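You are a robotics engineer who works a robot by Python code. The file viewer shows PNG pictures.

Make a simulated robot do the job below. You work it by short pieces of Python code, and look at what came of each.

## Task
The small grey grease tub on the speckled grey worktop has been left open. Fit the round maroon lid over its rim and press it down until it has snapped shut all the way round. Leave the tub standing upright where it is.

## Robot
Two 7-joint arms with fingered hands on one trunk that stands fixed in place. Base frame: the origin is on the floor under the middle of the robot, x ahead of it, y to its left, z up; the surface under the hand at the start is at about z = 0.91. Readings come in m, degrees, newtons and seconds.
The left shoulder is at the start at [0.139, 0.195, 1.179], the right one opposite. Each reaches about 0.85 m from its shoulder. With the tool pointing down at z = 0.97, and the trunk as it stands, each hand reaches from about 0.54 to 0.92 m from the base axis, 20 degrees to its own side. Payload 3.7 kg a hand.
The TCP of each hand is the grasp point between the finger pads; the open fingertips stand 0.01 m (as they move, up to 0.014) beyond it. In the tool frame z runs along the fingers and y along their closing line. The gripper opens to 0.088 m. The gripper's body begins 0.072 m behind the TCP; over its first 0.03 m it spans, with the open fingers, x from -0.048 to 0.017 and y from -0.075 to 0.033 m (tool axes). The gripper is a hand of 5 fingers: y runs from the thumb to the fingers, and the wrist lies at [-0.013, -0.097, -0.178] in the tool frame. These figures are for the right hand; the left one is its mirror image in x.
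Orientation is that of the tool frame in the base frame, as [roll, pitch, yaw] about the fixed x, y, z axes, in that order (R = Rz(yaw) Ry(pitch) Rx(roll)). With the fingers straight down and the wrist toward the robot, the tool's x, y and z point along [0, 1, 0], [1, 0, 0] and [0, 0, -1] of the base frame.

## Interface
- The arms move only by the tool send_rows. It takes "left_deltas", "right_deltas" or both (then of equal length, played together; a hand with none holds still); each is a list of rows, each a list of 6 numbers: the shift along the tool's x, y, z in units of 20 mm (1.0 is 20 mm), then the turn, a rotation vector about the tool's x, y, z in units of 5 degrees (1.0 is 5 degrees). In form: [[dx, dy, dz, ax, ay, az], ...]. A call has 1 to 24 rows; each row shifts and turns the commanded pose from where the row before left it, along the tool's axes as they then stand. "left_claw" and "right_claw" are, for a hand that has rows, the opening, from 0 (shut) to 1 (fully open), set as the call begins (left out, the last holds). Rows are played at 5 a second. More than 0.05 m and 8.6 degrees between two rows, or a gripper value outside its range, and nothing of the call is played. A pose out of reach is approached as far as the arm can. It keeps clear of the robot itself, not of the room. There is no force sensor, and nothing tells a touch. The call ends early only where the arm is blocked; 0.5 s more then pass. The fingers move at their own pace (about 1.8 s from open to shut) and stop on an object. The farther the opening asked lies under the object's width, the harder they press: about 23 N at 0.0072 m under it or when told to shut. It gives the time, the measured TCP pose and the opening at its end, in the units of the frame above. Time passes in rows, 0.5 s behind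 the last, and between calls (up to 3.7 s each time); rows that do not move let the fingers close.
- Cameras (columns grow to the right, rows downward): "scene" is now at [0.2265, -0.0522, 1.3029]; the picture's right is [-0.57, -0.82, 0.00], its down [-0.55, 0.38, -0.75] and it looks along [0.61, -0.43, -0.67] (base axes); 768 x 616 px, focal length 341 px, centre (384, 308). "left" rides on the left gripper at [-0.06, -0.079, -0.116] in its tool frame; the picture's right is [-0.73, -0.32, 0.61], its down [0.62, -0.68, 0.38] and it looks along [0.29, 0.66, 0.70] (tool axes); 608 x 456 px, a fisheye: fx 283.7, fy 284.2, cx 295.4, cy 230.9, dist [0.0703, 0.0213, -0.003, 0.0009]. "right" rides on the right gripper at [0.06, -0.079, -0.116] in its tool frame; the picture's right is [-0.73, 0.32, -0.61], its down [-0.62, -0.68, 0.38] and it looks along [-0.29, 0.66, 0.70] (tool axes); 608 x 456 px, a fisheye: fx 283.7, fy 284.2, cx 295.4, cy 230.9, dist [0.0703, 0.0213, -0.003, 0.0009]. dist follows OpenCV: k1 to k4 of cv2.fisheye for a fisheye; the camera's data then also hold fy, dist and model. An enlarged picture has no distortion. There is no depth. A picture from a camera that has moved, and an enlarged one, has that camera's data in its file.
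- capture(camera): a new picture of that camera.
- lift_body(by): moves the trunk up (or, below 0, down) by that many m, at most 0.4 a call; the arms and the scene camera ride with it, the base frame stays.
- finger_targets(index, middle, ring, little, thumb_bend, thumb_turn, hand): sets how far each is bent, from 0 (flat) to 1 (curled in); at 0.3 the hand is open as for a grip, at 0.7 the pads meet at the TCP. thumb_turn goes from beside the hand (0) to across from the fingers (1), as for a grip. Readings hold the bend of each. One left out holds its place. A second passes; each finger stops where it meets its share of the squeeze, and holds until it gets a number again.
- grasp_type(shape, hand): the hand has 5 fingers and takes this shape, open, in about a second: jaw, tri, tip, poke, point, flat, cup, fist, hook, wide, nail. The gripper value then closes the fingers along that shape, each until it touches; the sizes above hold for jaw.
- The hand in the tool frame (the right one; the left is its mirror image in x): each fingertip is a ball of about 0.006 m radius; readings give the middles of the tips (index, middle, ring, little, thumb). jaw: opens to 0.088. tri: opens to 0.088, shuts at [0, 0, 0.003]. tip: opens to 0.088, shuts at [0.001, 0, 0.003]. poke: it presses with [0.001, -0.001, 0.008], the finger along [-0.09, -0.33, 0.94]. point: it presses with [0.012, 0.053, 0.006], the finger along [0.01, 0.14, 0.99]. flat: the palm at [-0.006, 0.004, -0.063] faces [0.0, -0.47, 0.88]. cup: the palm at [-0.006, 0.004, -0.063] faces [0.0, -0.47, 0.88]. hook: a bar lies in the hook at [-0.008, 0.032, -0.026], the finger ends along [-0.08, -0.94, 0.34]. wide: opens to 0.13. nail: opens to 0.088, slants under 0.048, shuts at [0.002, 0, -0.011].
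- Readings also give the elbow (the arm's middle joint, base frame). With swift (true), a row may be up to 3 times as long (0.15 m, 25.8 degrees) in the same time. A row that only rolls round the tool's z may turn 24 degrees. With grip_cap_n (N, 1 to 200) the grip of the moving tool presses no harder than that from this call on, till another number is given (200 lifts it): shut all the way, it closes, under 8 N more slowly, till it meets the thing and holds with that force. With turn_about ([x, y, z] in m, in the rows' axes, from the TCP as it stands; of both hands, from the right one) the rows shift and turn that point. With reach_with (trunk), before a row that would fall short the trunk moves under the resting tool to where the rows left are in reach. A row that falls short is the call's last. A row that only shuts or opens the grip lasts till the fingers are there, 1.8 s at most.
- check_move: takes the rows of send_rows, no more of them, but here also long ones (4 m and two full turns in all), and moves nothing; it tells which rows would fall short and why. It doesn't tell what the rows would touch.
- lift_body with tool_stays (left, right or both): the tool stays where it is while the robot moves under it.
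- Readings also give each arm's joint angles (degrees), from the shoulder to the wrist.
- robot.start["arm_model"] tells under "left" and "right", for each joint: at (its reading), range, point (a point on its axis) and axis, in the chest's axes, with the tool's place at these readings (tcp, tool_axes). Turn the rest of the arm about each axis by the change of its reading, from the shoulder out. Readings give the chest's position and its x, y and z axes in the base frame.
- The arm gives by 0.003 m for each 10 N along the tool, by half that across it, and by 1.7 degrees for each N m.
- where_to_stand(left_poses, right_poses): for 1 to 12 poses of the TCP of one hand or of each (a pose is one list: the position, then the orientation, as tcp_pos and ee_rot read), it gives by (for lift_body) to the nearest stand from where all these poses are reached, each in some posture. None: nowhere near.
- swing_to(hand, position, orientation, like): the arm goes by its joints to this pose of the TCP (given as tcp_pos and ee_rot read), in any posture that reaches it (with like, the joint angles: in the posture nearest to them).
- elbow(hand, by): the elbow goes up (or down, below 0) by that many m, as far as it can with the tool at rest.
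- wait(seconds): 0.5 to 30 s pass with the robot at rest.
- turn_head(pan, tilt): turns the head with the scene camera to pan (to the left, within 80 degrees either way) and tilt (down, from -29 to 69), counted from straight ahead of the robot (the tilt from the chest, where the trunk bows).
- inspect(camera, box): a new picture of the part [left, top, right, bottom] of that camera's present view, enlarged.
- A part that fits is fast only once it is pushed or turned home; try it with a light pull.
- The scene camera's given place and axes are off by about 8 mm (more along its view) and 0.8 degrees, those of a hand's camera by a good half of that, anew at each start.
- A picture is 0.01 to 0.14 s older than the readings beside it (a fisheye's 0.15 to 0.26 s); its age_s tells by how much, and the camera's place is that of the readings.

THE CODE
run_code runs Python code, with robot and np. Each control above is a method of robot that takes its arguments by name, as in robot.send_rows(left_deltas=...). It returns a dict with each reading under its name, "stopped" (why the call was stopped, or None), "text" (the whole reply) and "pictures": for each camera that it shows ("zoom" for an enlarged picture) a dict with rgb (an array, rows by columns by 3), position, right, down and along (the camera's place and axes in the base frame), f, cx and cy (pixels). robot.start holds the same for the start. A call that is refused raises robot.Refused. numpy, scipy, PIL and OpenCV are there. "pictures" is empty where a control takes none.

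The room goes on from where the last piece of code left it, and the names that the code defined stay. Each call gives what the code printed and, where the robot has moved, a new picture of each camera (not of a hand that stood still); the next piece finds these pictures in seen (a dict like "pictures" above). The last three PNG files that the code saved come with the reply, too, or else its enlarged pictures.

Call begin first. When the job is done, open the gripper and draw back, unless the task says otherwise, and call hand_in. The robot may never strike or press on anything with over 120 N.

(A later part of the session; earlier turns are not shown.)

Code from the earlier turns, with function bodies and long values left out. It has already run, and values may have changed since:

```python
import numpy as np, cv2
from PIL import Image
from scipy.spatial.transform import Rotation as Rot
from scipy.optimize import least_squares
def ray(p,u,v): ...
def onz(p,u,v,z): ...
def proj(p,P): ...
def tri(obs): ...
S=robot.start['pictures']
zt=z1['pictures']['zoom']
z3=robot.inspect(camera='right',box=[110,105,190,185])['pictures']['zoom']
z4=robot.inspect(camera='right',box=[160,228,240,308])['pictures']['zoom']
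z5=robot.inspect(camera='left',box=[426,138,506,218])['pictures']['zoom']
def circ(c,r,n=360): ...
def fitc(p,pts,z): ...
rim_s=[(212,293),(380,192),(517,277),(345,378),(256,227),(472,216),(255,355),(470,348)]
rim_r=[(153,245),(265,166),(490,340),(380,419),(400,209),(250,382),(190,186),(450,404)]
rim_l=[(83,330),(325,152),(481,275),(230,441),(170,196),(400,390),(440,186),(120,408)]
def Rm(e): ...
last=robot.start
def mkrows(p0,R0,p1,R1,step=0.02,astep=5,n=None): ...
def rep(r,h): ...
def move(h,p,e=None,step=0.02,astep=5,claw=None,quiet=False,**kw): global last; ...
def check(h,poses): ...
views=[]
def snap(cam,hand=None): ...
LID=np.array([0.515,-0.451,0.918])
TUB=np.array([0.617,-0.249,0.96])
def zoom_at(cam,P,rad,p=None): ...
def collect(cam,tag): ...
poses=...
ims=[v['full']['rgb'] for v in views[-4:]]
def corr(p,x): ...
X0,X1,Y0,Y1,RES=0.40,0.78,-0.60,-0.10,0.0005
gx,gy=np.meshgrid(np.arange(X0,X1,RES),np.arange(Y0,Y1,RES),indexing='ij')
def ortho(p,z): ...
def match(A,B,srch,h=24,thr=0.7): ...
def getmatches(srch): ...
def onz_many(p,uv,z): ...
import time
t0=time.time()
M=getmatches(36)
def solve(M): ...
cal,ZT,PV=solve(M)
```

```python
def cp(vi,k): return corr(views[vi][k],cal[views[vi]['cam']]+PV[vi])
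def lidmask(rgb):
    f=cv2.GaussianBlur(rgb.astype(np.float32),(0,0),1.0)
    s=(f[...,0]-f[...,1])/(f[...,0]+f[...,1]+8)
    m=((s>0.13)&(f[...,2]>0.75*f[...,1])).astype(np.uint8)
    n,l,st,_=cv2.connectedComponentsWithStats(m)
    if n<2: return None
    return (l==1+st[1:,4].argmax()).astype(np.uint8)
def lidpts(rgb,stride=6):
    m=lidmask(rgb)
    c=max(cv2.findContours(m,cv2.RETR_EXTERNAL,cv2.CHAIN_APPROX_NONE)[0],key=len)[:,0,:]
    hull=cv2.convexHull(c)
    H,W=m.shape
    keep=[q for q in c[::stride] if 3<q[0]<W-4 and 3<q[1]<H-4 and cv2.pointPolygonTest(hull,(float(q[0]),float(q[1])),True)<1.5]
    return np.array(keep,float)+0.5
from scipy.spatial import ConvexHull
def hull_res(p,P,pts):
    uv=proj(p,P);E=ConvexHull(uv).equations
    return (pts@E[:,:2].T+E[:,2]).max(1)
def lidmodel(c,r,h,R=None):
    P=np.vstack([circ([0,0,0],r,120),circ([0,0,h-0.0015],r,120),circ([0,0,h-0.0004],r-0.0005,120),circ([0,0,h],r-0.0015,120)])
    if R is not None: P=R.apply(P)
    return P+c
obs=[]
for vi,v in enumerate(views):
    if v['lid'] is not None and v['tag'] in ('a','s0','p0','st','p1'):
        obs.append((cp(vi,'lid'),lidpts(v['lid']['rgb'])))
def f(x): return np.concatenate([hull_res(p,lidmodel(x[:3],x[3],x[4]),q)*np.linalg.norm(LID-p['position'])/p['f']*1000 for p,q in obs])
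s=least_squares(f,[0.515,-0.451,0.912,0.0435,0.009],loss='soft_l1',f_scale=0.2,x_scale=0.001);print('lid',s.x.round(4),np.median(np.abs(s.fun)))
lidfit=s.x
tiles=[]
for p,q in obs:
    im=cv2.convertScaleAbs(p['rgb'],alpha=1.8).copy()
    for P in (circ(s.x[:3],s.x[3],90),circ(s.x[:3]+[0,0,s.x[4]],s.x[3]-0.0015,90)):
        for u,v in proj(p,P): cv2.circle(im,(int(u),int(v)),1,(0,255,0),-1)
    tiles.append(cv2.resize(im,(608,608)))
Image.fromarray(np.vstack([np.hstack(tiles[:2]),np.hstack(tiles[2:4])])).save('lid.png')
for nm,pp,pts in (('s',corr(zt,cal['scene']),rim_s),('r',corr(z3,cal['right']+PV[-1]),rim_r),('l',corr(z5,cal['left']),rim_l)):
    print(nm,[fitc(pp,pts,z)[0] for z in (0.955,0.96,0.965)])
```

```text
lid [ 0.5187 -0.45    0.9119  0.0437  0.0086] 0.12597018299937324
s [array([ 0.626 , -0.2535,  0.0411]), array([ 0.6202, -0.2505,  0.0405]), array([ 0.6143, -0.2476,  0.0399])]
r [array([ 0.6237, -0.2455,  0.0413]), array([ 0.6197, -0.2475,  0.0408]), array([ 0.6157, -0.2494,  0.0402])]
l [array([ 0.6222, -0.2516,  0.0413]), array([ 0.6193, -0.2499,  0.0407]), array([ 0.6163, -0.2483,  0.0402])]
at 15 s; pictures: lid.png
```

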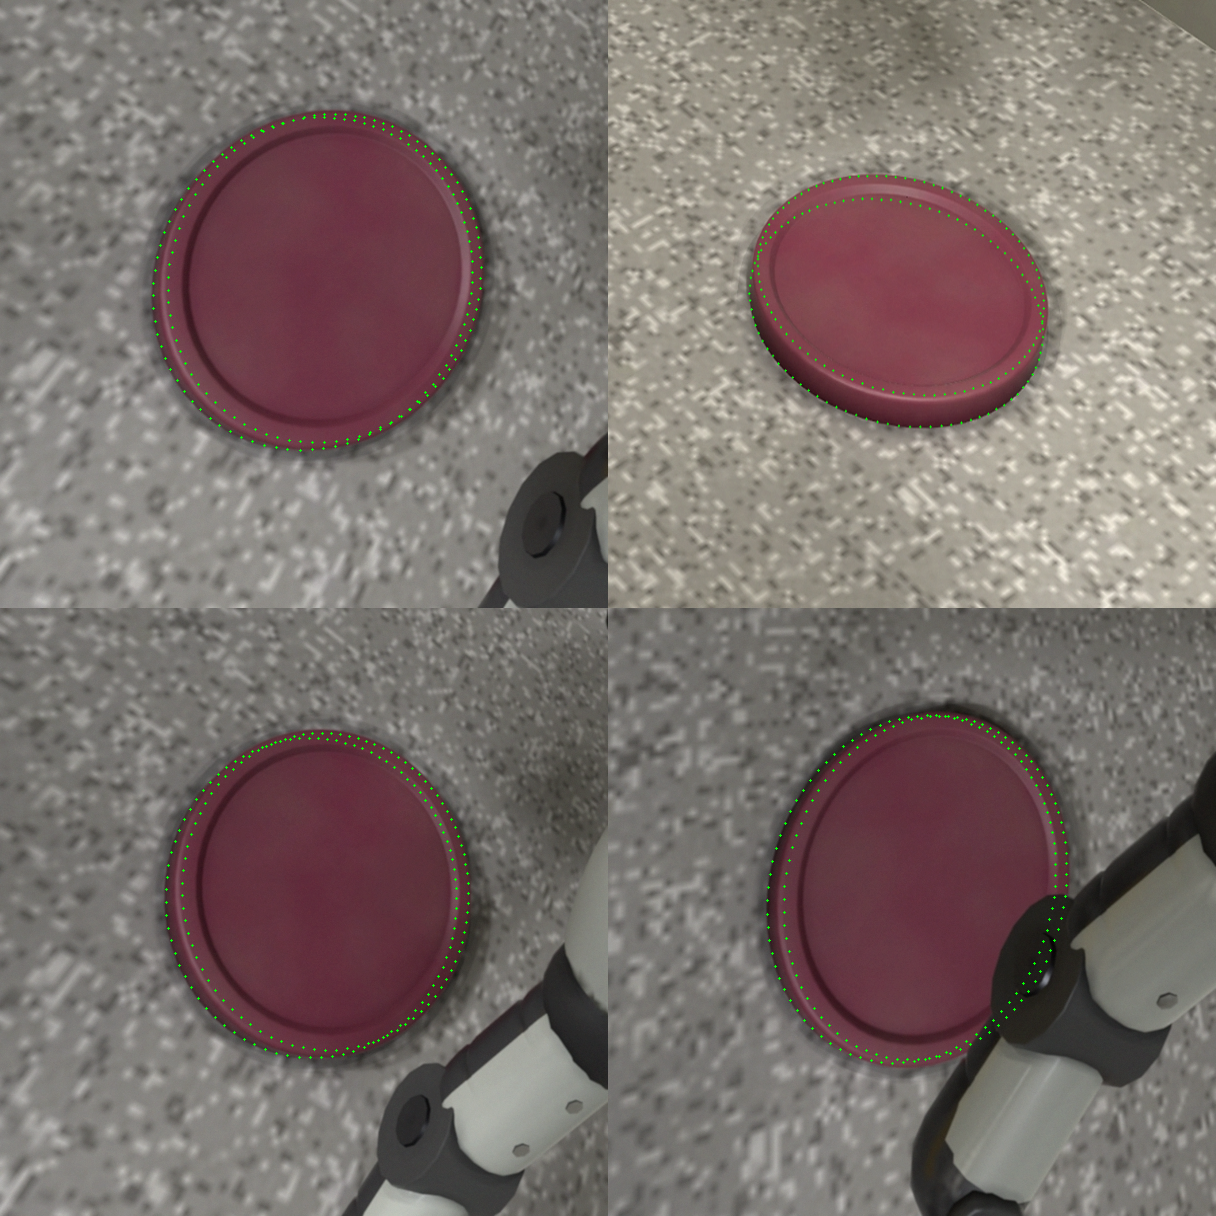

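```python
for vi,v in enumerate(views):
    print(v['tag'],[(k,v[k]['position'].round(4).tolist(),v[k]['along'].round(4).tolist()) for k in ('full','lid','tub','mid') if v.get(k) is not None])
def pairres(M):
    for va,pa,ua,vb,pb,ub in M:
        A=onz_many(corr(pa,cal[views[va]['cam']]+PV[va]),ua,ZT);B=onz_many(corr(pb,cal[views[vb]['cam']]+PV[vb]),ub,ZT)
        d=(A-B)[:,:2]*1000
        if np.abs(np.median(d,0)).max()>0.15: print(views[va]['tag'],views[vb]['tag'],len(d),A[:,:2].mean(0).round(3),np.median(d,0).round(2),d.std(0).round(2))
pairres(M)
```

```text
a [('full', [0.4348, -0.3897, 1.1734], [0.6568, -0.2883, -0.6968]), ('lid', [0.4348, -0.3897, 1.1734], [0.6568, -0.2883, -0.6968]), ('tub', [0.4348, -0.3897, 1.1734], [0.6568, -0.2883, -0.6968]), ('mid', [0.4348, -0.3897, 1.1734], [0.6568, -0.2883, -0.6968])]
s0 [('full', [0.2249, -0.0522, 1.3045], [0.6131, -0.4253, -0.6658]), ('lid', [0.2249, -0.0522, 1.3045], [0.6131, -0.4253, -0.6658]), ('tub', [0.2249, -0.0522, 1.3045], [0.6131, -0.4253, -0.6658]), ('mid', [0.2249, -0.0522, 1.3045], [0.6131, -0.4253, -0.6658])]
l0 [('full', [0.4077, -0.1241, 1.3293], [0.6555, 0.2921, -0.6965]), ('tub', [0.4077, -0.1241, 1.3293], [0.6555, 0.2921, -0.6965]), ('mid', [0.4077, -0.1241, 1.3293], [0.6555, 0.2921, -0.6965])]
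p0 [('full', [0.4351, -0.3916, 1.1047], [0.6563, -0.2907, -0.6963]), ('lid', [0.4351, -0.3916, 1.1047], [0.6563, -0.2907, -0.6963]), ('tub', [0.4351, -0.3916, 1.1047], [0.6563, -0.2907, -0.6963]), ('mid', [0.4351, -0.3916, 1.1047], [0.6563, -0.2907, -0.6963])]
p1 [('full', [0.5288, -0.3264, 1.1741], [0.3738, -0.6104, -0.6984]), ('lid', [0.5288, -0.3264, 1.1741], [0.3738, -0.6104, -0.6984]), ('mid', [0.5288, -0.3264, 1.1741], [0.3738, -0.6104, -0.6984])]
p2 [('full', [0.4606, -0.3486, 1.1762], [0.712, 0.0792, -0.6977]), ('lid', [0.4606, -0.3486, 1.1762], [0.712, 0.0792, -0.6977]), ('tub', [0.4606, -0.3486, 1.1762], [0.712, 0.0792, -0.6977]), ('mid', [0.4606, -0.3486, 1.1762], [0.712, 0.0792, -0.6977])]
p3 [('full', [0.5397, -0.2403, 1.1632], [0.6535, -0.2897, -0.6994]), ('tub', [0.5397, -0.2403, 1.1632], [0.6535, -0.2897, -0.6994]), ('mid', [0.5397, -0.2403, 1.1632], [0.6535, -0.2897, -0.6994])]
st [('full', [0.3053, -0.3967, 1.3464], [0.6583, -0.288, -0.6955]), ('lid', [0.3053, -0.3967, 1.3464], [0.6583, -0.288, -0.6955]), ('tub', [0.3053, -0.3967, 1.3464], [0.6583, -0.288, -0.6955])]
a p2 4 [ 0.54  -0.446] [0.05 0.24] [0.04 0.17]
a st 4 [ 0.566 -0.472] [0.22 0.27] [0.08 0.03]
a s0 15 [ 0.656 -0.242] [-0.07 -0.19] [0.07 0.07]
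a l0 13 [ 0.624 -0.243] [-0.04 -0.16] [0.04 0.1 ]
a l0 4 [ 0.57  -0.282] [-0.01 -0.15] [0.02 0.04]
a p2 61 [ 0.686 -0.199] [-0.31 -0.15] [2.51 4.51]
a p3 20 [ 0.656 -0.252] [-0.12 -0.17] [0.05 0.13]
a st 36 [ 0.699 -0.229] [-0.26 -0.35] [2.44 5.04]
a p2 9 [ 0.653 -0.31 ] [-0.17  0.06] [0.03 0.06]
s0 st 4 [ 0.524 -0.465] [0.31 0.22] [0.22 0.07]
s0 p0 16 [ 0.607 -0.263] [0.08 0.19] [0.03 0.14]
s0 p2 13 [ 0.658 -0.233] [-0.16  0.06] [0.09 0.1 ]
s0 st 14 [ 0.672 -0.233] [-0.15 -0.23] [0.26 0.13]
s0 st 3 [ 0.591 -0.292] [ 0.18 -0.05] [0.14 0.07]
l0 p0 13 [ 0.617 -0.26 ] [0.05 0.16] [0.04 0.19]
l0 p2 18 [ 0.651 -0.27 ] [-0.19  0.08] [0.05 0.12]
p0 p2 5 [ 0.554 -0.417] [0.03 0.16] [0.02 0.06]
p0 st 3 [ 0.589 -0.457] [0.25 0.21] [0.01 0.01]
p0 p2 33 [ 0.686 -0.213] [-0.29 -0.16] [6.02 3.85]
p0 p3 20 [ 0.651 -0.271] [-0.13 -0.18] [0.07 0.13]
p0 st 18 [ 0.686 -0.254] [-0.21 -0.35] [3.29 3.41]
p0 p2 5 [ 0.545 -0.391] [0.02 0.16] [0.03 0.02]
p0 p2 14 [ 0.667 -0.301] [-0.19  0.01] [0.05 0.06]
p2 st 3 [ 0.626 -0.311] [0.2  0.05] [0.06 0.01]
p3 st 20 [ 0.682 -0.244] [-0.13 -0.18] [0.27 0.14]
at 15 s; pictures: none, as the robot has not moved
```

```python
LID=np.array([0.5187,-0.450,0.916]); TUB=np.array([0.617,-0.2488,0.963])
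move('right',[0.5187,-0.448,1.05],[180,0,90])
move('right',[0.5187,-0.448,0.97])
def claw(h,c,n=5,**kw):
    global last
    last=robot.send_rows(**{h+'_deltas':[[0]*6]*n,h+'_claw':c},**kw)
    print(c,last[h+'_grip_width'],last[h+'_bend'],last[h+'_fingertips'],last[h+'_tcp_pos'],last[h+'_ee_rot']); return last
for c in (0.62,0.67,0.72,0.78): claw('right',c)
print(last['right_elbow'],last['right_joint angles'])
za=zoom_at('scene',[0.5187,-0.448,0.95],0.1)
zb=zoom_at('right',[0.5187,-0.448,0.94],0.08)
```

```text
right t 17.0 pos [0.5181, -0.4508, 1.0483] rot [-179.8, -0.1, 90.0] w 0.1302 cmd [ 0.5187 -0.448   1.05  ] stopped None
right t 18.2 pos [0.5184, -0.4462, 0.9685] rot [-179.8, -0.1, 90.1] w 0.1302 cmd [ 0.5187 -0.448   0.97  ] stopped None
0.62 0.0796 [0.33, 0.33, 0.33, 0.34, 0.32, 0.98] [[0.0049, 0.047, 0.003], [-0.0093, 0.0461, 0.0034], [-0.0231, 0.0474, 0.0003], [-0.0356, 0.045, -0.0143], [0.0004, -0.0477, 0.0016]] [0.5186, -0.4463, 0.9683] [-179.8, -0.1, 90.1]
0.67 0.083 [0.31, 0.31, 0.31, 0.31, 0.34, 0.98] [[0.0049, 0.0491, 0.0031], [-0.0089, 0.0487, 0.0035], [-0.0234, 0.0499, -0.0001], [-0.0364, 0.0477, -0.0158], [0.0003, -0.0503, 0.001]] [0.5186, -0.4462, 0.9683] [-179.8, -0.1, 90.1]
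0.72 0.0904 [0.3, 0.28, 0.28, 0.32, 0.36, 0.97] [[0.0049, 0.0491, 0.0031], [-0.0087, 0.053, 0.0015], [-0.0229, 0.0535, -0.0024], [-0.0355, 0.0459, -0.0154], [-0.0004, -0.0529, 0.0003]] [0.5186, -0.4463, 0.9683] [-179.8, -0.1, 90.1]
0.78 0.0962 [0.26, 0.26, 0.25, 0.26, 0.12, 0.97] [[0.0056, 0.0534, 0.0014], [-0.0091, 0.057, -0.0001], [-0.0229, 0.0572, -0.0025], [-0.0351, 0.0502, -0.018], [-0.0003, -0.0563, -0.0013]] [0.5186, -0.4463, 0.9683] [-179.8, -0.1, 90.1]
[0.1376, -0.5228, 1.2545] [36.3, 105.4, -36.3, 116.4, 77.4, -34.7, 30.3]
at 31 s; pictures: scene, right, 058_zoom.png, 060_zoom.png
```

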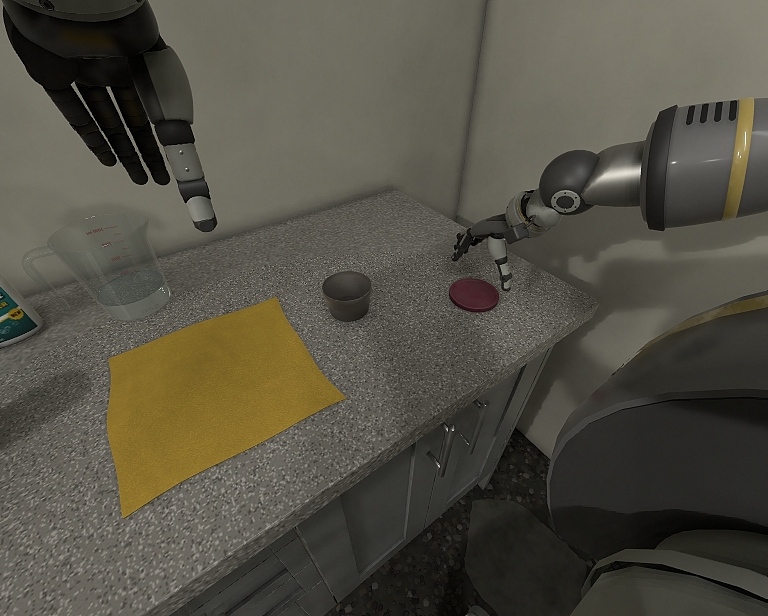

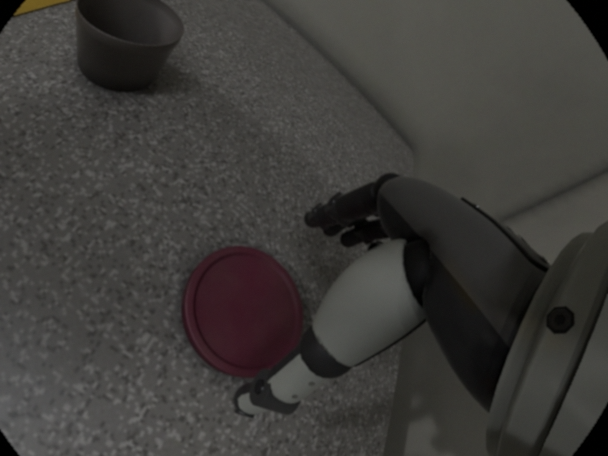

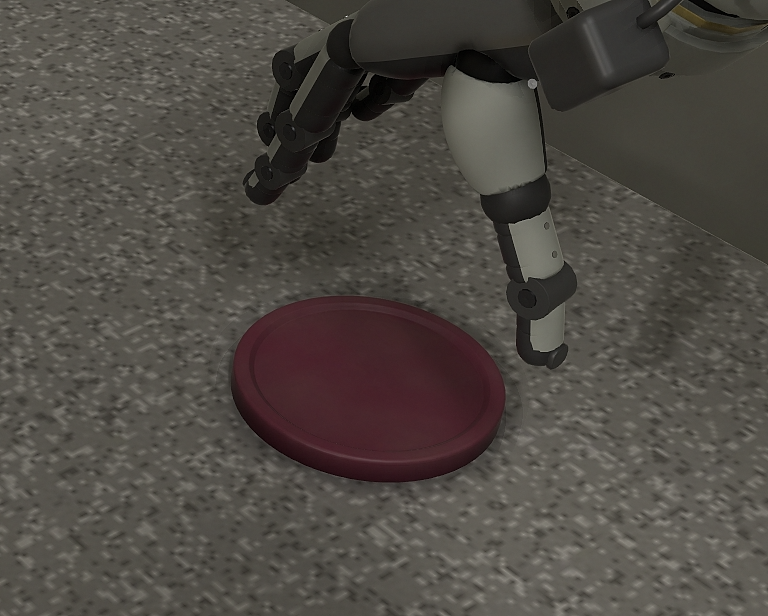

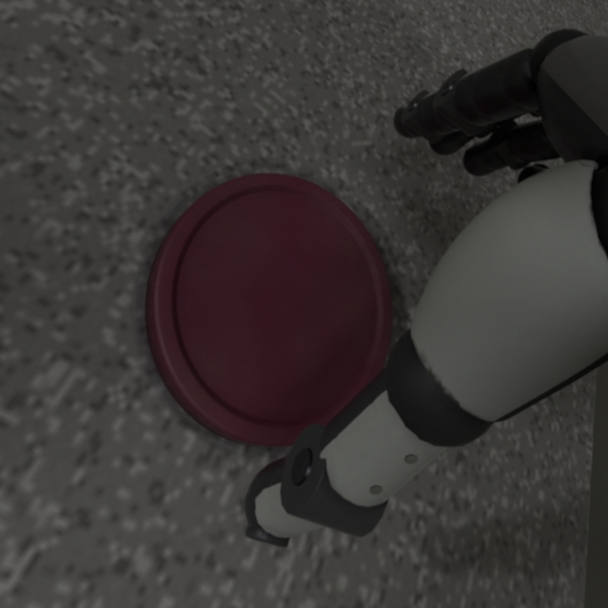

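```python
RG=Rot.from_euler('y',-1.3,degrees=True)*Rm([180,0,90])
claw('right',0.82,3)
move('right',[0.5187,-0.4492,0.935],RG,step=0.01)
def tips(r,h): return np.array(r[h+'_tcp_pos'])+Rm(r[h+'_ee_rot']).apply(r[h+'_fingertips'])
last=robot.wait(seconds=0.5);rep(last,'right');print(tips(last,'right').round(4))
def overlay(z,cam,items,name,gain=1.6):
    q=corr(z,cal[cam]);im=cv2.convertScaleAbs(z['rgb'],alpha=gain).copy()
    for P,col,rad in items:
        for u,v in proj(q,P): cv2.circle(im,(int(u),int(v)),rad,col,-1 if rad<3 else 1)
    Image.fromarray(im).save(name)
it=[(circ(lidfit[:3],lidfit[3],60),(0,255,0),1),(tips(last,'right'),(255,255,0),8)]
za=zoom_at('scene',[0.5187,-0.448,0.93],0.08);overlay(za,'scene',it,'a.png')
zb=zoom_at('right',[0.5187,-0.448,0.92],0.075);overlay(zb,'right',it,'b.png',2)
```

```text
0.82 0.102 [0.22, 0.24, 0.23, 0.17, 0.0, 1.0] [[0.0052, 0.0576, -0.0019], [-0.0087, 0.0593, -0.0022], [-0.0233, 0.0594, -0.0049], [-0.0371, 0.0562, -0.0211], [-0.0003, -0.0593, -0.0043]] [0.5186, -0.4462, 0.9683] [-179.8, -0.1, 90.1]
right t 37.3 pos [0.5179, -0.4494, 0.9332] rot [178.5, -0.2, 90.0] w 0.102 cmd [ 0.5187 -0.4492  0.935 ] stopped None
right t 37.8 pos [0.5179, -0.4494, 0.9335] rot [178.6, 0.0, 90.0] w 0.102 cmd [ 0.5187 -0.4492  0.935 ] stopped None
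[[ 0.5754 -0.4442  0.9368]
 [ 0.5771 -0.4581  0.9371]
 [ 0.5772 -0.4727  0.9398]
 [ 0.5736 -0.4865  0.956 ]
 [ 0.4585 -0.4497  0.9363]]
at 38 s; pictures: scene, right, a.png, b.png
```

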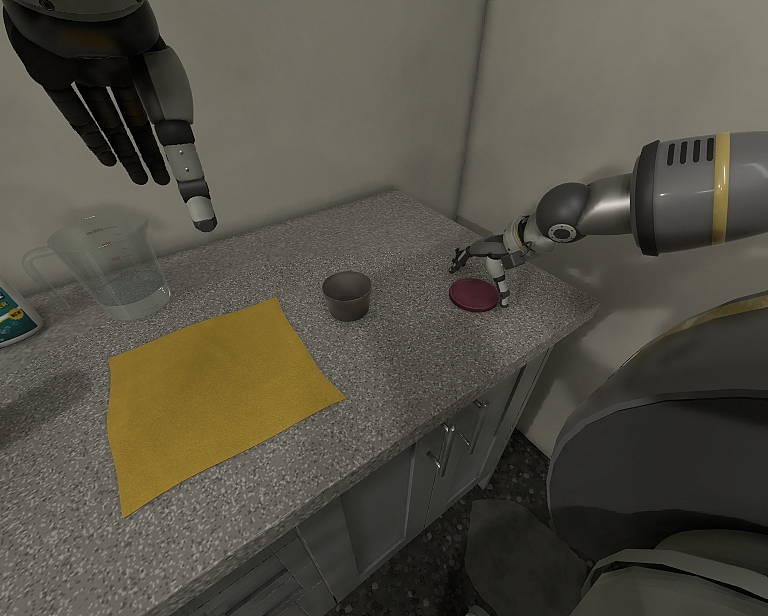

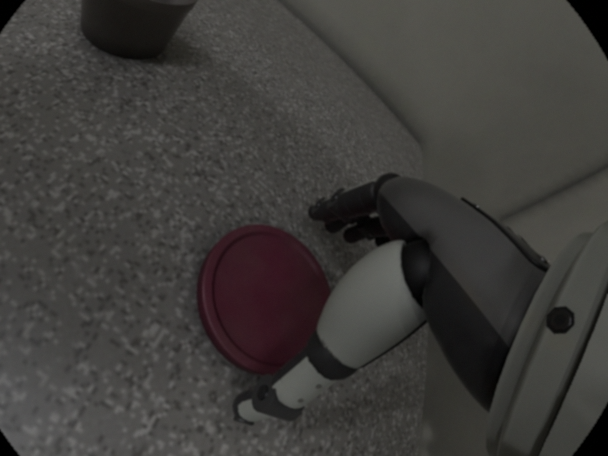

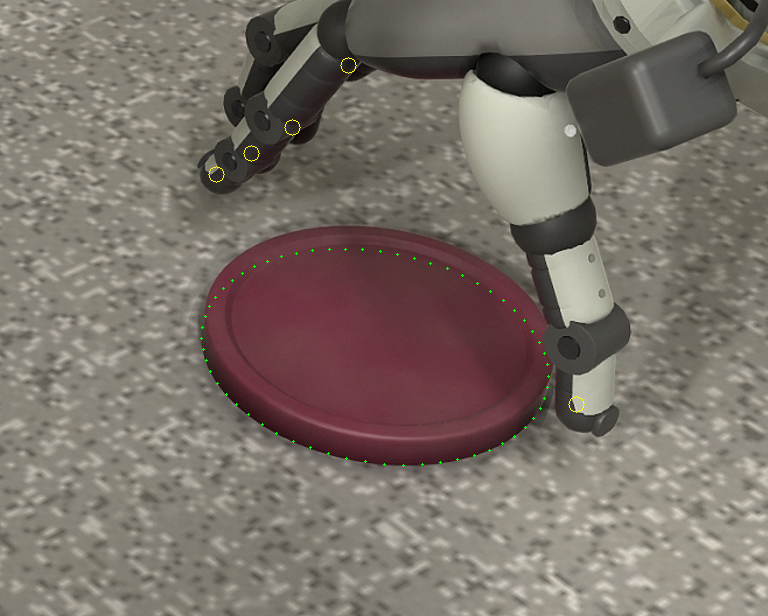

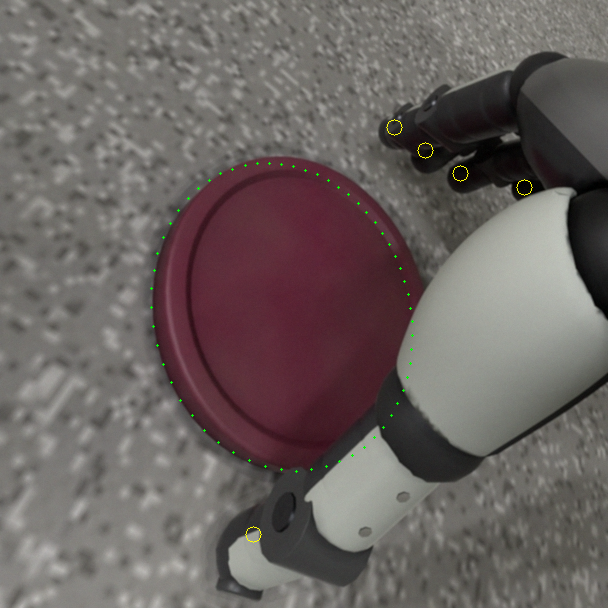

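```python
claw('right',0.79,3)
for z in (0.926,0.923,0.921,0.919,0.917,0.915):
    r=move('right',[0.5194,-0.4487,z],step=0.005,quiet=True)
    r=robot.wait(seconds=0.5)
    print(z,r['right_tcp_pos'],r['right_ee_rot'],r['right_bend'],r['right_grip_width'],tips(r,'right')[:,2].round(4))
    if r['right_tcp_pos'][2]-z>0.0003: break
last=r
it=[(circ(lidfit[:3],lidfit[3],60),(0,255,0),1),(tips(last,'right'),(255,255,0),8)]
za=zoom_at('scene',[0.5187,-0.448,0.92],0.075);overlay(za,'scene',it,'a.png')
zb=zoom_at('right',[0.5187,-0.448,0.92],0.075);overlay(zb,'right',it,'b.png',2)
```

```text
0.79 0.1012 [0.24, 0.25, 0.24, 0.18, 0.01, 1.0] [[0.0055, 0.0556, -0.001], [-0.0093, 0.0571, -0.0002], [-0.0224, 0.0575, -0.0038], [-0.0354, 0.0554, -0.0215], [-0.0004, -0.0581, -0.0021]] [0.518, -0.4494, 0.9335] [178.6, 0.0, 90.0]
0.926 [0.5183, -0.449, 0.9258] [178.6, 0.0, 90.0] [0.24, 0.25, 0.24, 0.18, 0.01, 1.0] 0.1012 [0.9282 0.9274 0.931  0.9486 0.9265]
0.923 [0.5193, -0.4493, 0.9217] [178.6, 0.0, 90.0] [0.24, 0.25, 0.24, 0.18, 0.01, 1.0] 0.1012 [0.9241 0.9233 0.9269 0.9445 0.9224]
0.921 [0.5193, -0.4495, 0.922] [178.6, 0.0, 90.0] [0.24, 0.25, 0.24, 0.18, 0.01, 1.0] 0.1012 [0.9244 0.9236 0.9272 0.9448 0.9227]
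at 42 s; pictures: scene, right, a.png, b.png
```

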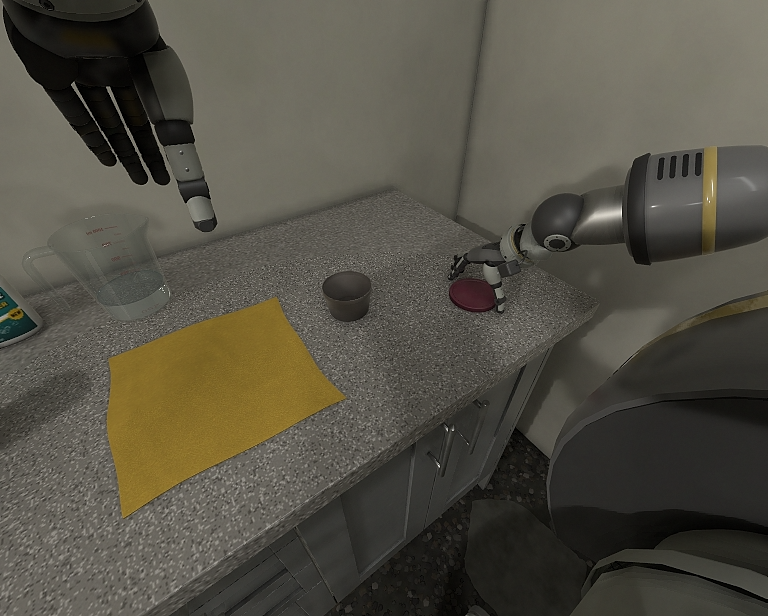

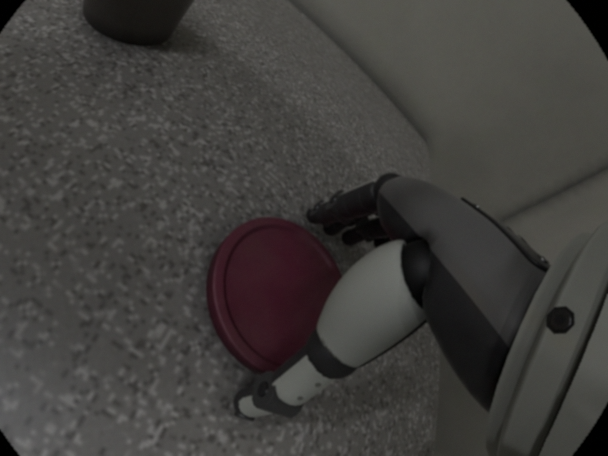

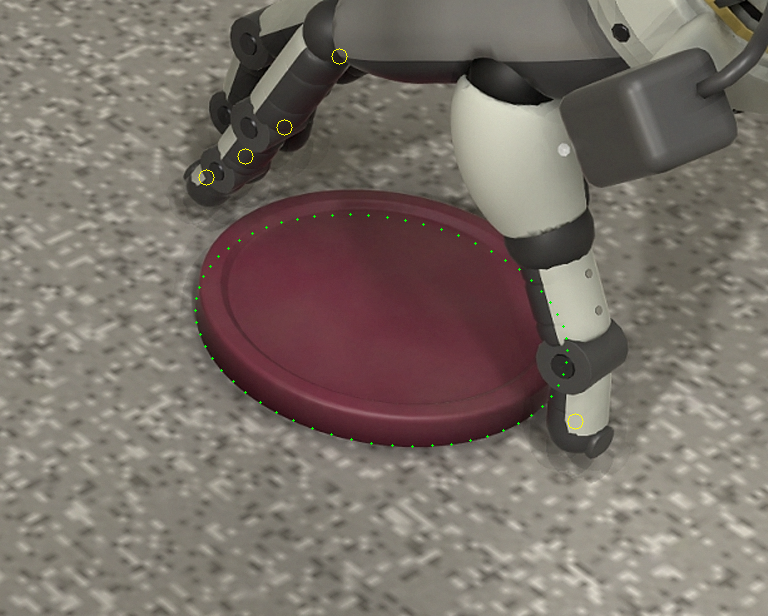

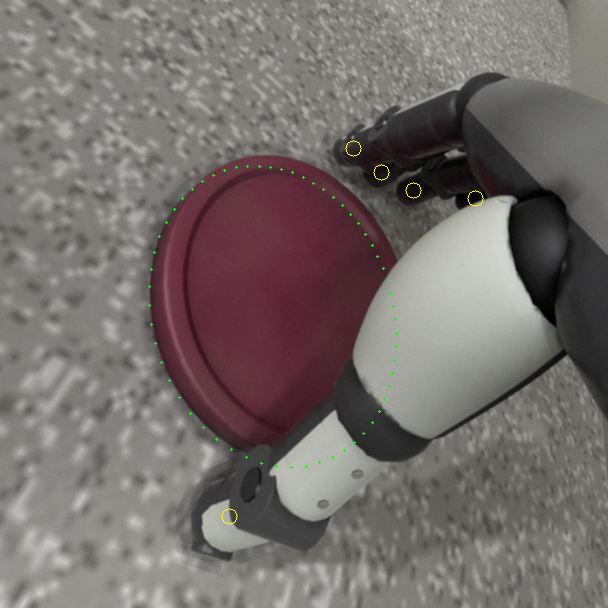

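```python
acc=np.zeros(gx.shape,np.float32);wsum=np.zeros(gx.shape,np.float32)
for vi,v in enumerate(views):
    if v['tag'] in ('a','p0','p1','p2','p3','s0','l0'):
        for k in ('lid','tub','mid'):
            if v.get(k) is None: continue
            q=cp(vi,k);o,m=ortho(q,ZT)
            e=np.sqrt(np.maximum(cv2.GaussianBlur(np.minimum(o*o,0.04),(0,0),5),0))
            big=cv2.dilate((np.abs(cv2.GaussianBlur(o,(0,0),2))>0.22).astype(np.uint8),np.ones((15,15)))>0
            w=(cv2.erode(m.astype(np.uint8),np.ones((9,9)))>0)*(~big)*np.clip(e-0.03,0,0.1)**2
            acc+=o*w;wsum+=w
REF=((acc/np.maximum(wsum,1e-6)).astype(np.float32),wsum>1e-4)
def locate(zs,cam,srch=12,verbose=False):
    data=[]
    for z in zs:
        q=corr(z,cal[cam]);m=match(ortho(q,ZT),REF,srch,h=16,thr=0.7)
        if m:
            data.append((z,proj(q,np.array([[*x[0],ZT] for x in m])),np.array([[*x[1],ZT] for x in m])))
    def f(x):
        return np.concatenate([((onz_many(corr(z,cal[cam]+x),uv,ZT)-P)[:,:2]/0.0001).ravel() for z,uv,P in data]+[x/np.array([.002]*3+[.004]*3)])
    s=least_squares(f,np.zeros(6),loss='cauchy',f_scale=1.5,x_scale=0.001)
    s=least_squares(f,s.x,loss='cauchy',f_scale=1.0,x_scale=0.001)
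    if verbose: print('n',sum(len(d[1]) for d in data),'res',np.median(np.abs(s.fun))*0.1,'d',(s.x[:3]*1000).round(1),np.degrees(s.x[3:]).round(2))
    return cal[cam]+s.x
def handfix():
    p=snap('right');zs=[robot.inspect(camera='right',box=b)['pictures']['zoom'] for b in ([40,180,240,400],[120,40,340,220])]
    x=locate(zs,'right',verbose=True);q=corr(zs[0],x)
    return q,x
def tcp_from(q,r):
    # TCP implied by the located camera (camera-to-TCP offset taken from the readings)
    p=corr(snap('right'),cal['right']);B0=np.stack([p['right'],p['down'],p['along']],1);B1=np.stack([q['right'],q['down'],q['along']],1)
    return q['position']+B1@np.linalg.solve(B0,np.array(r['right_tcp_pos'])-p['position'])
for z in (0.921,0.9195,0.918):
    if z!=0.921: move('right',[0.5194,-0.4487,z],step=0.005,quiet=True)
    r=robot.wait(seconds=0.5);q,x=handfix()
    print(z,r['right_tcp_pos'],r['right_ee_rot'],r['right_bend'],'cam',q['position'].round(4),'tcp',tcp_from(q,r).round(4))
last=r
Image.fromarray(np.clip(REF[0]*400+128,0,255).astype(np.uint8)).save('ref.png')
```

```text
n 146 res 0.021889596654667276 d [ 0.5  0.5 -1.7] [ 0.06 -0.14  0.08]
0.921 [0.5193, -0.4495, 0.922] [178.6, 0.0, 90.0] [0.24, 0.25, 0.24, 0.18, 0.01, 1.0] cam [ 0.4415 -0.3901  1.0331] tcp [ 0.5179 -0.4493  0.923 ]
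n 144 res 0.021206620351932326 d [ 1.4  0.2 -0.6] [ 0.06 -0.04 -0.  ]
0.9195 [0.5194, -0.4494, 0.919] [178.6, 0.0, 90.0] [0.24, 0.25, 0.24, 0.18, 0.01, 1.0] cam [ 0.4412 -0.3905  1.0317] tcp [ 0.5194 -0.4502  0.9202]
n 120 res 0.026144432901949535 d [ 1.6 -0.5 -1.6] [ 0.07 -0.06  0.03]
0.918 [0.5199, -0.4482, 0.9178] [178.7, 0.0, 90.0] [0.24, 0.25, 0.24, 0.18, 0.01, 1.0] cam [ 0.4412 -0.3904  1.0306] tcp [ 0.5198 -0.4484  0.92  ]
at 44 s; pictures: scene, ref.png
```

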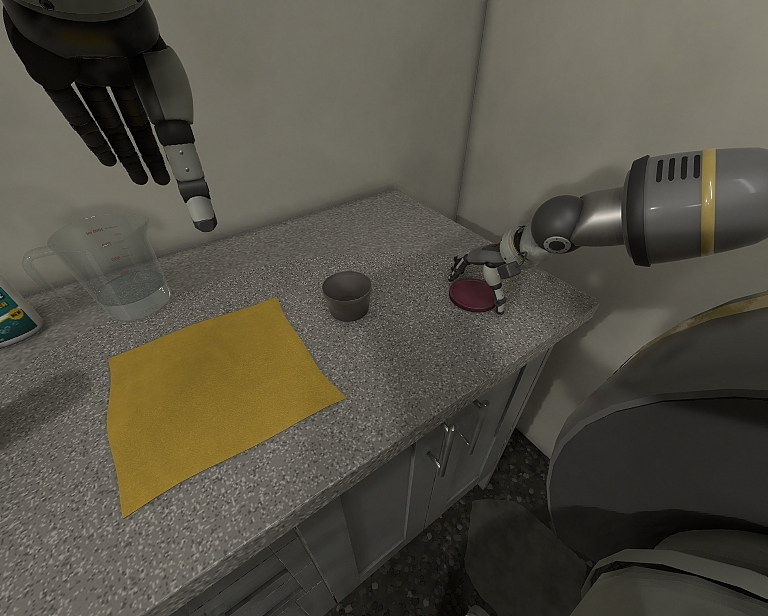

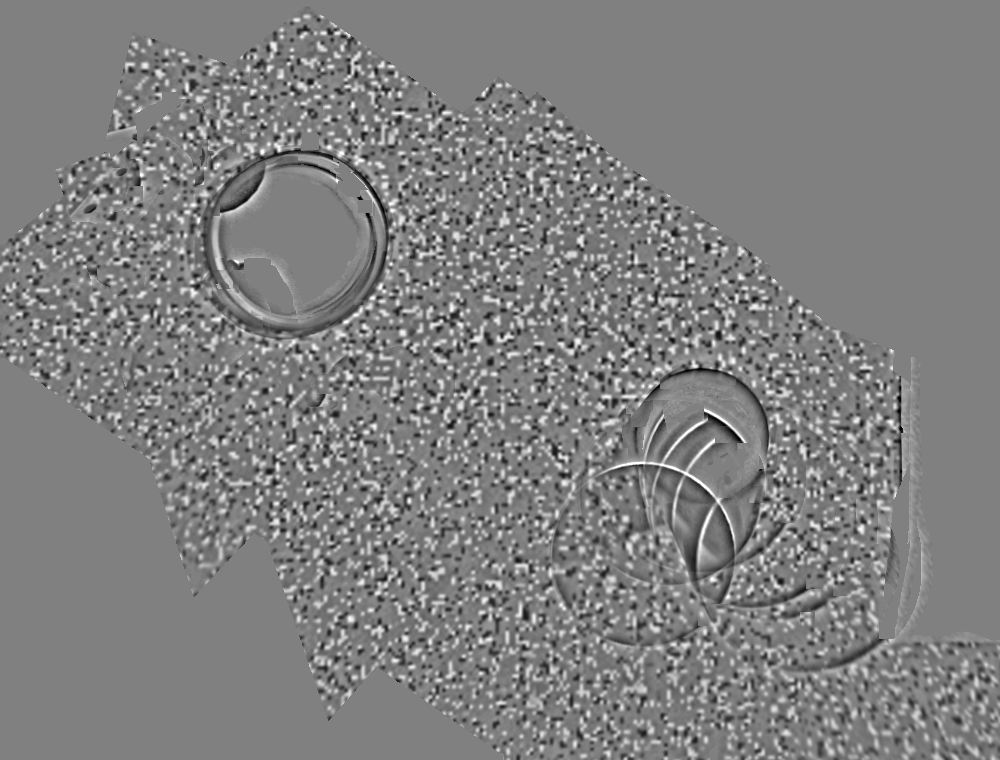

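```python
prev=q['position'][2]
for z in (0.9165,0.915):
    move('right',[0.5194,-0.4487,z],step=0.005,quiet=True)
    r=robot.wait(seconds=0.5);q,x=handfix()
    print(z,r['right_tcp_pos'],r['right_ee_rot'],r['right_bend'],r['right_grip_width'],'cam',q['position'].round(4),q['along'].round(4))
    if prev-q['position'][2]<0.0006: break
    prev=q['position'][2]
last=r;print(r['right_fingertips'])
it=[(circ(lidfit[:3],lidfit[3],60),(0,255,0),1),(tips(last,'right'),(255,255,0),8)]
za=zoom_at('scene',[0.5187,-0.448,0.92],0.075);overlay(za,'scene',it,'a.png')
```

```text
n 143 res 0.02370023106440522 d [ 2.2 -0.4  0.3] [ 0.08 -0.1  -0.02]
0.9165 [0.5184, -0.4496, 0.9161] [178.7, 0.0, 90.0] [0.24, 0.25, 0.24, 0.18, 0.01, 1.0] 0.1012 cam [ 0.4412 -0.3905  1.0287] [ 0.6784 -0.2812 -0.6787]
n 141 res 0.02563600855995385 d [ 1.7 -0.1 -0.8] [ 0.08 -0.03  0.01]
0.915 [0.5176, -0.4489, 0.9146] [178.7, 0.0, 90.0] [0.24, 0.25, 0.24, 0.18, 0.01, 1.0] 0.0996 cam [ 0.4412 -0.3905  1.0277] [ 0.6782 -0.2811 -0.679 ]
[[0.0055, 0.0556, -0.001], [-0.0093, 0.0571, -0.0002], [-0.0224, 0.0575, -0.0038], [-0.0354, 0.0554, -0.0215], [0.0003, -0.0568, -0.003]]
at 47 s; pictures: scene, right, a.png
```

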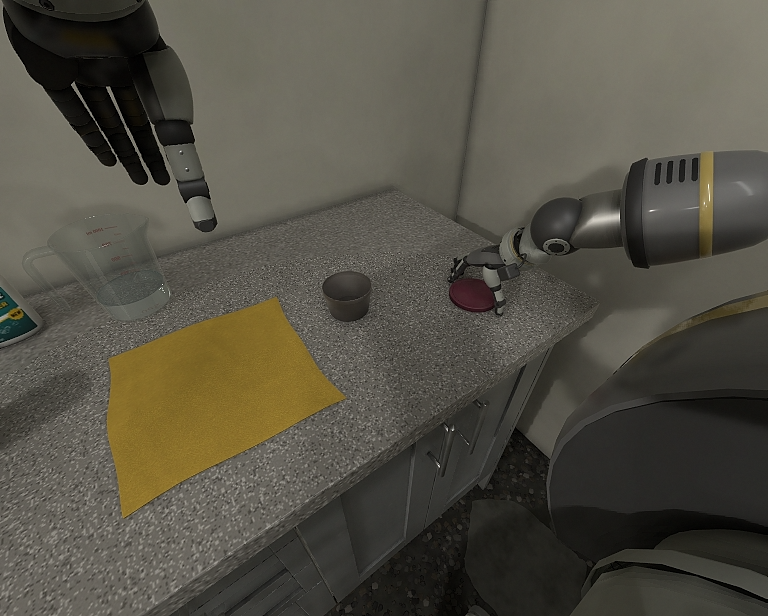

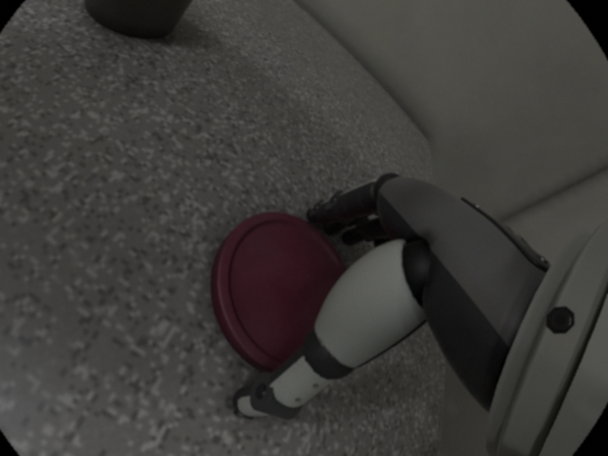

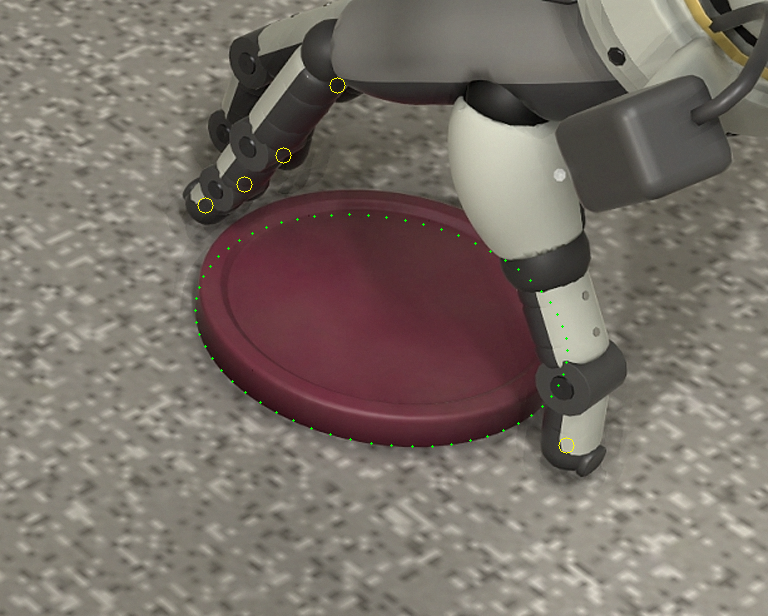

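```python
move('right',[0.5194,-0.4487,0.9192],step=0.005)
r=claw('right',0.5,10,grip_cap_n=10)
print(tips(r,'right').round(4))
it=[(circ(lidfit[:3],lidfit[3],60),(0,255,0),1),(tips(last,'right'),(255,255,0),8)]
za=zoom_at('scene',[0.5187,-0.448,0.92],0.075);overlay(za,'scene',it,'a.png')
zb=zoom_at('right',[0.5187,-0.448,0.92],0.075);overlay(zb,'right',it,'b.png',2)
```

```text
right t 47.1 pos [0.518, -0.4493, 0.9183] rot [178.7, 0.0, 90.0] w 0.0996 cmd [ 0.5194 -0.4487  0.9192] stopped None
0.5 0.083 [0.35, 0.34, 0.38, 0.41, 0.3, 0.97] [[0.005, 0.045, 0.0023], [-0.0102, 0.045, 0.0026], [-0.0229, 0.0405, 0.0], [-0.0365, 0.041, -0.0136], [0.0001, -0.0521, -0.0002]] [0.5187, -0.4481, 0.9201] [178.8, -0.2, 90.0]
[[ 0.5637 -0.4431  0.9188]
 [ 0.5637 -0.4583  0.9184]
 [ 0.5592 -0.471   0.9209]
 [ 0.5594 -0.4847  0.9344]
 [ 0.4666 -0.448   0.9192]]
at 50 s; pictures: scene, right, a.png, b.png
```

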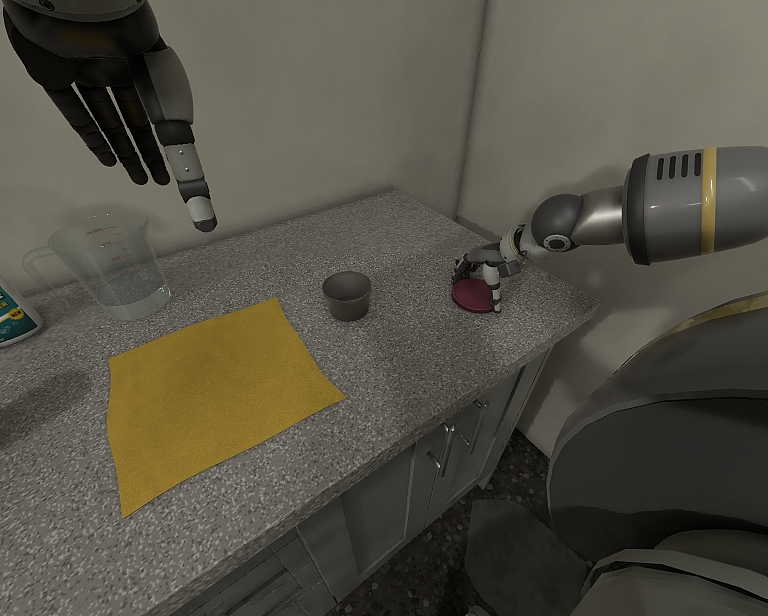

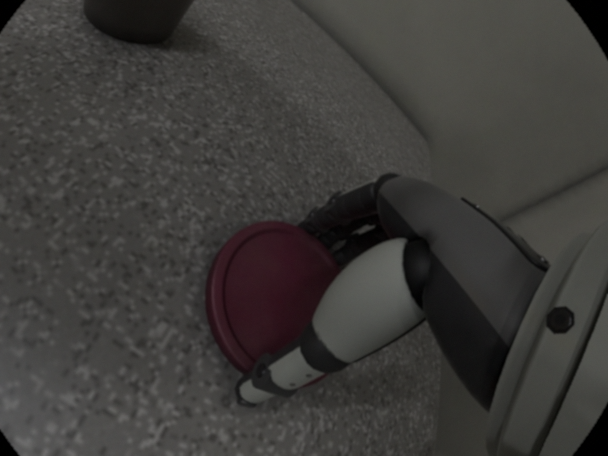

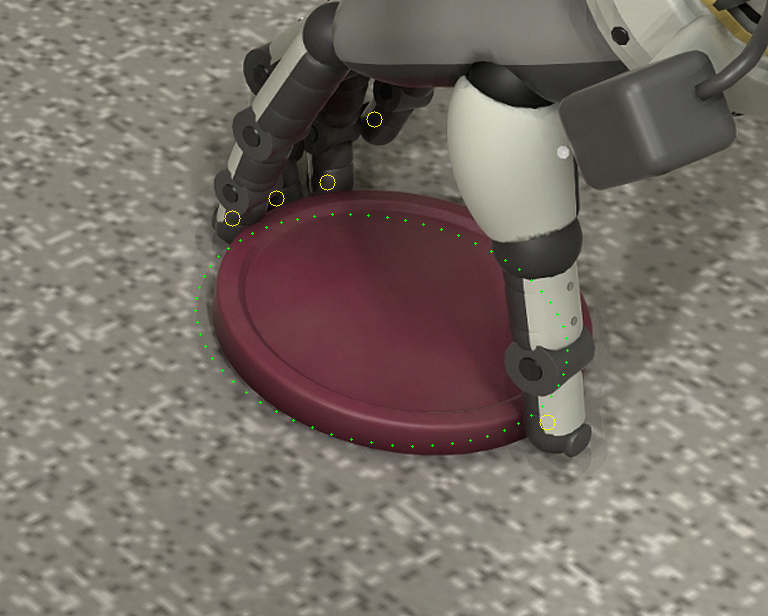

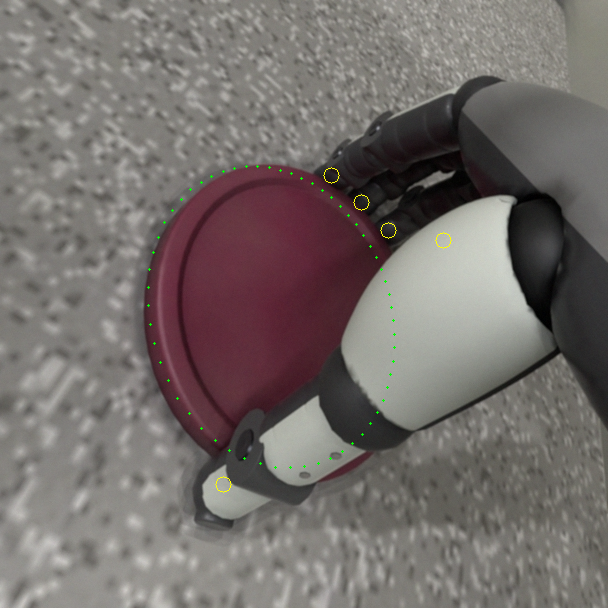

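```python
zb0=zb
r=move('right',[0.5194,-0.4487,0.94],step=0.004)
print(r['right_bend'],r['right_fingertips'])
za=zoom_at('scene',[0.515,-0.45,0.935],0.075)
box_l=[165,195,365,395]
zb=robot.inspect(camera='right',box=box_l)['pictures']['zoom']
```

```text
right t 51.2 pos [0.5184, -0.4484, 0.9395] rot [178.4, -0.1, 90.0] w 0.083 cmd [ 0.5194 -0.4487  0.94  ] stopped None
[0.35, 0.34, 0.38, 0.41, 0.3, 0.97] [[0.005, 0.045, 0.0023], [-0.0102, 0.045, 0.0026], [-0.0229, 0.0405, 0.0], [-0.0365, 0.041, -0.0136], [-0.0003, -0.0522, 0.0005]]
at 51 s; pictures: scene, right, 122_zoom.png, 123_zoom.png
```

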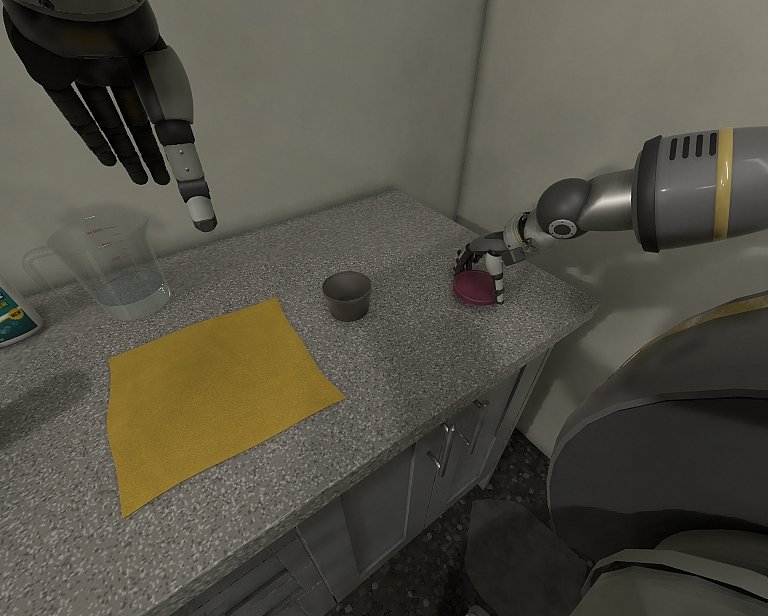

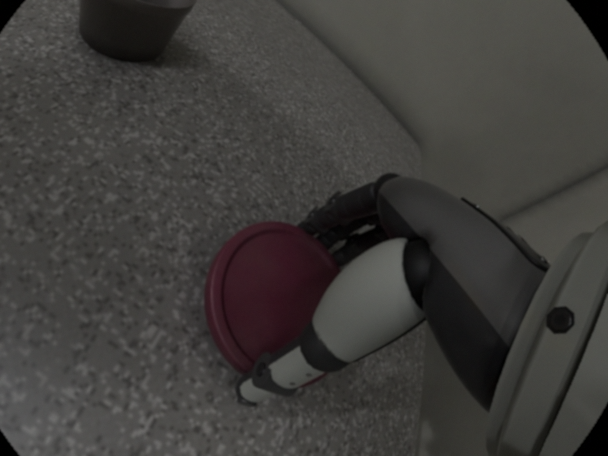

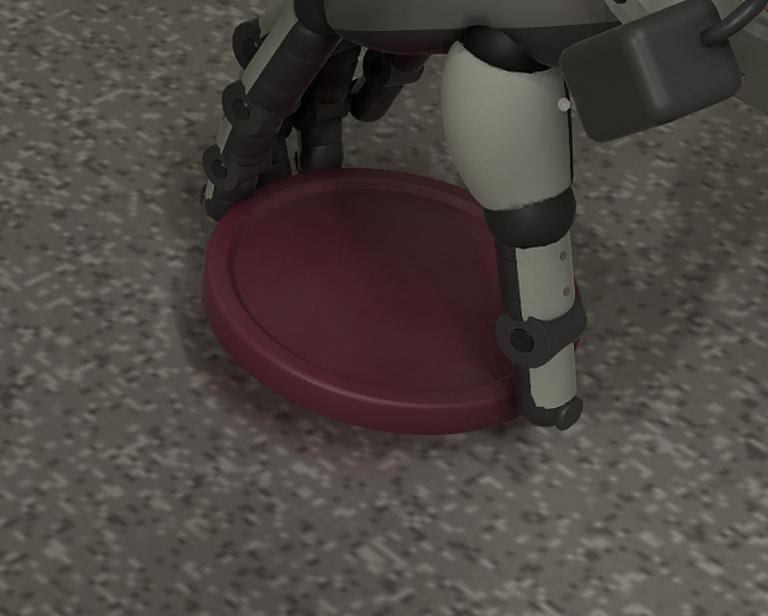

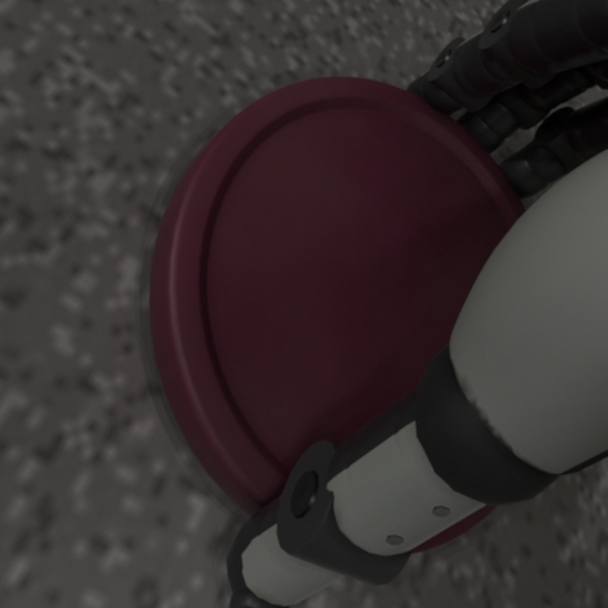

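```python
r=move('right',[0.5194,-0.4487,1.0],step=0.01)
r=robot.turn_head(pan=15,tilt=38)
pl=snap('scene');Image.fromarray(pl['rgb']).save('leftside.png')
r=robot.turn_head(pan=-34.7,tilt=41.7)
print(r['left_tcp_pos'],r['left_elbow'],r['left_joint angles'])
```

```text
right t 52.8 pos [0.5181, -0.448, 1.0003] rot [178.5, -0.1, 89.9] w 0.0769 cmd [ 0.5194 -0.4487  1.    ] stopped None
[0.4851, -0.0628, 1.2114] [0.4506, 0.2367, 1.2977] [126.6, 12.1, -69.1, 111.8, -100.8, 111.9, -85.5]
at 56 s; pictures: scene, right, leftside.png
```

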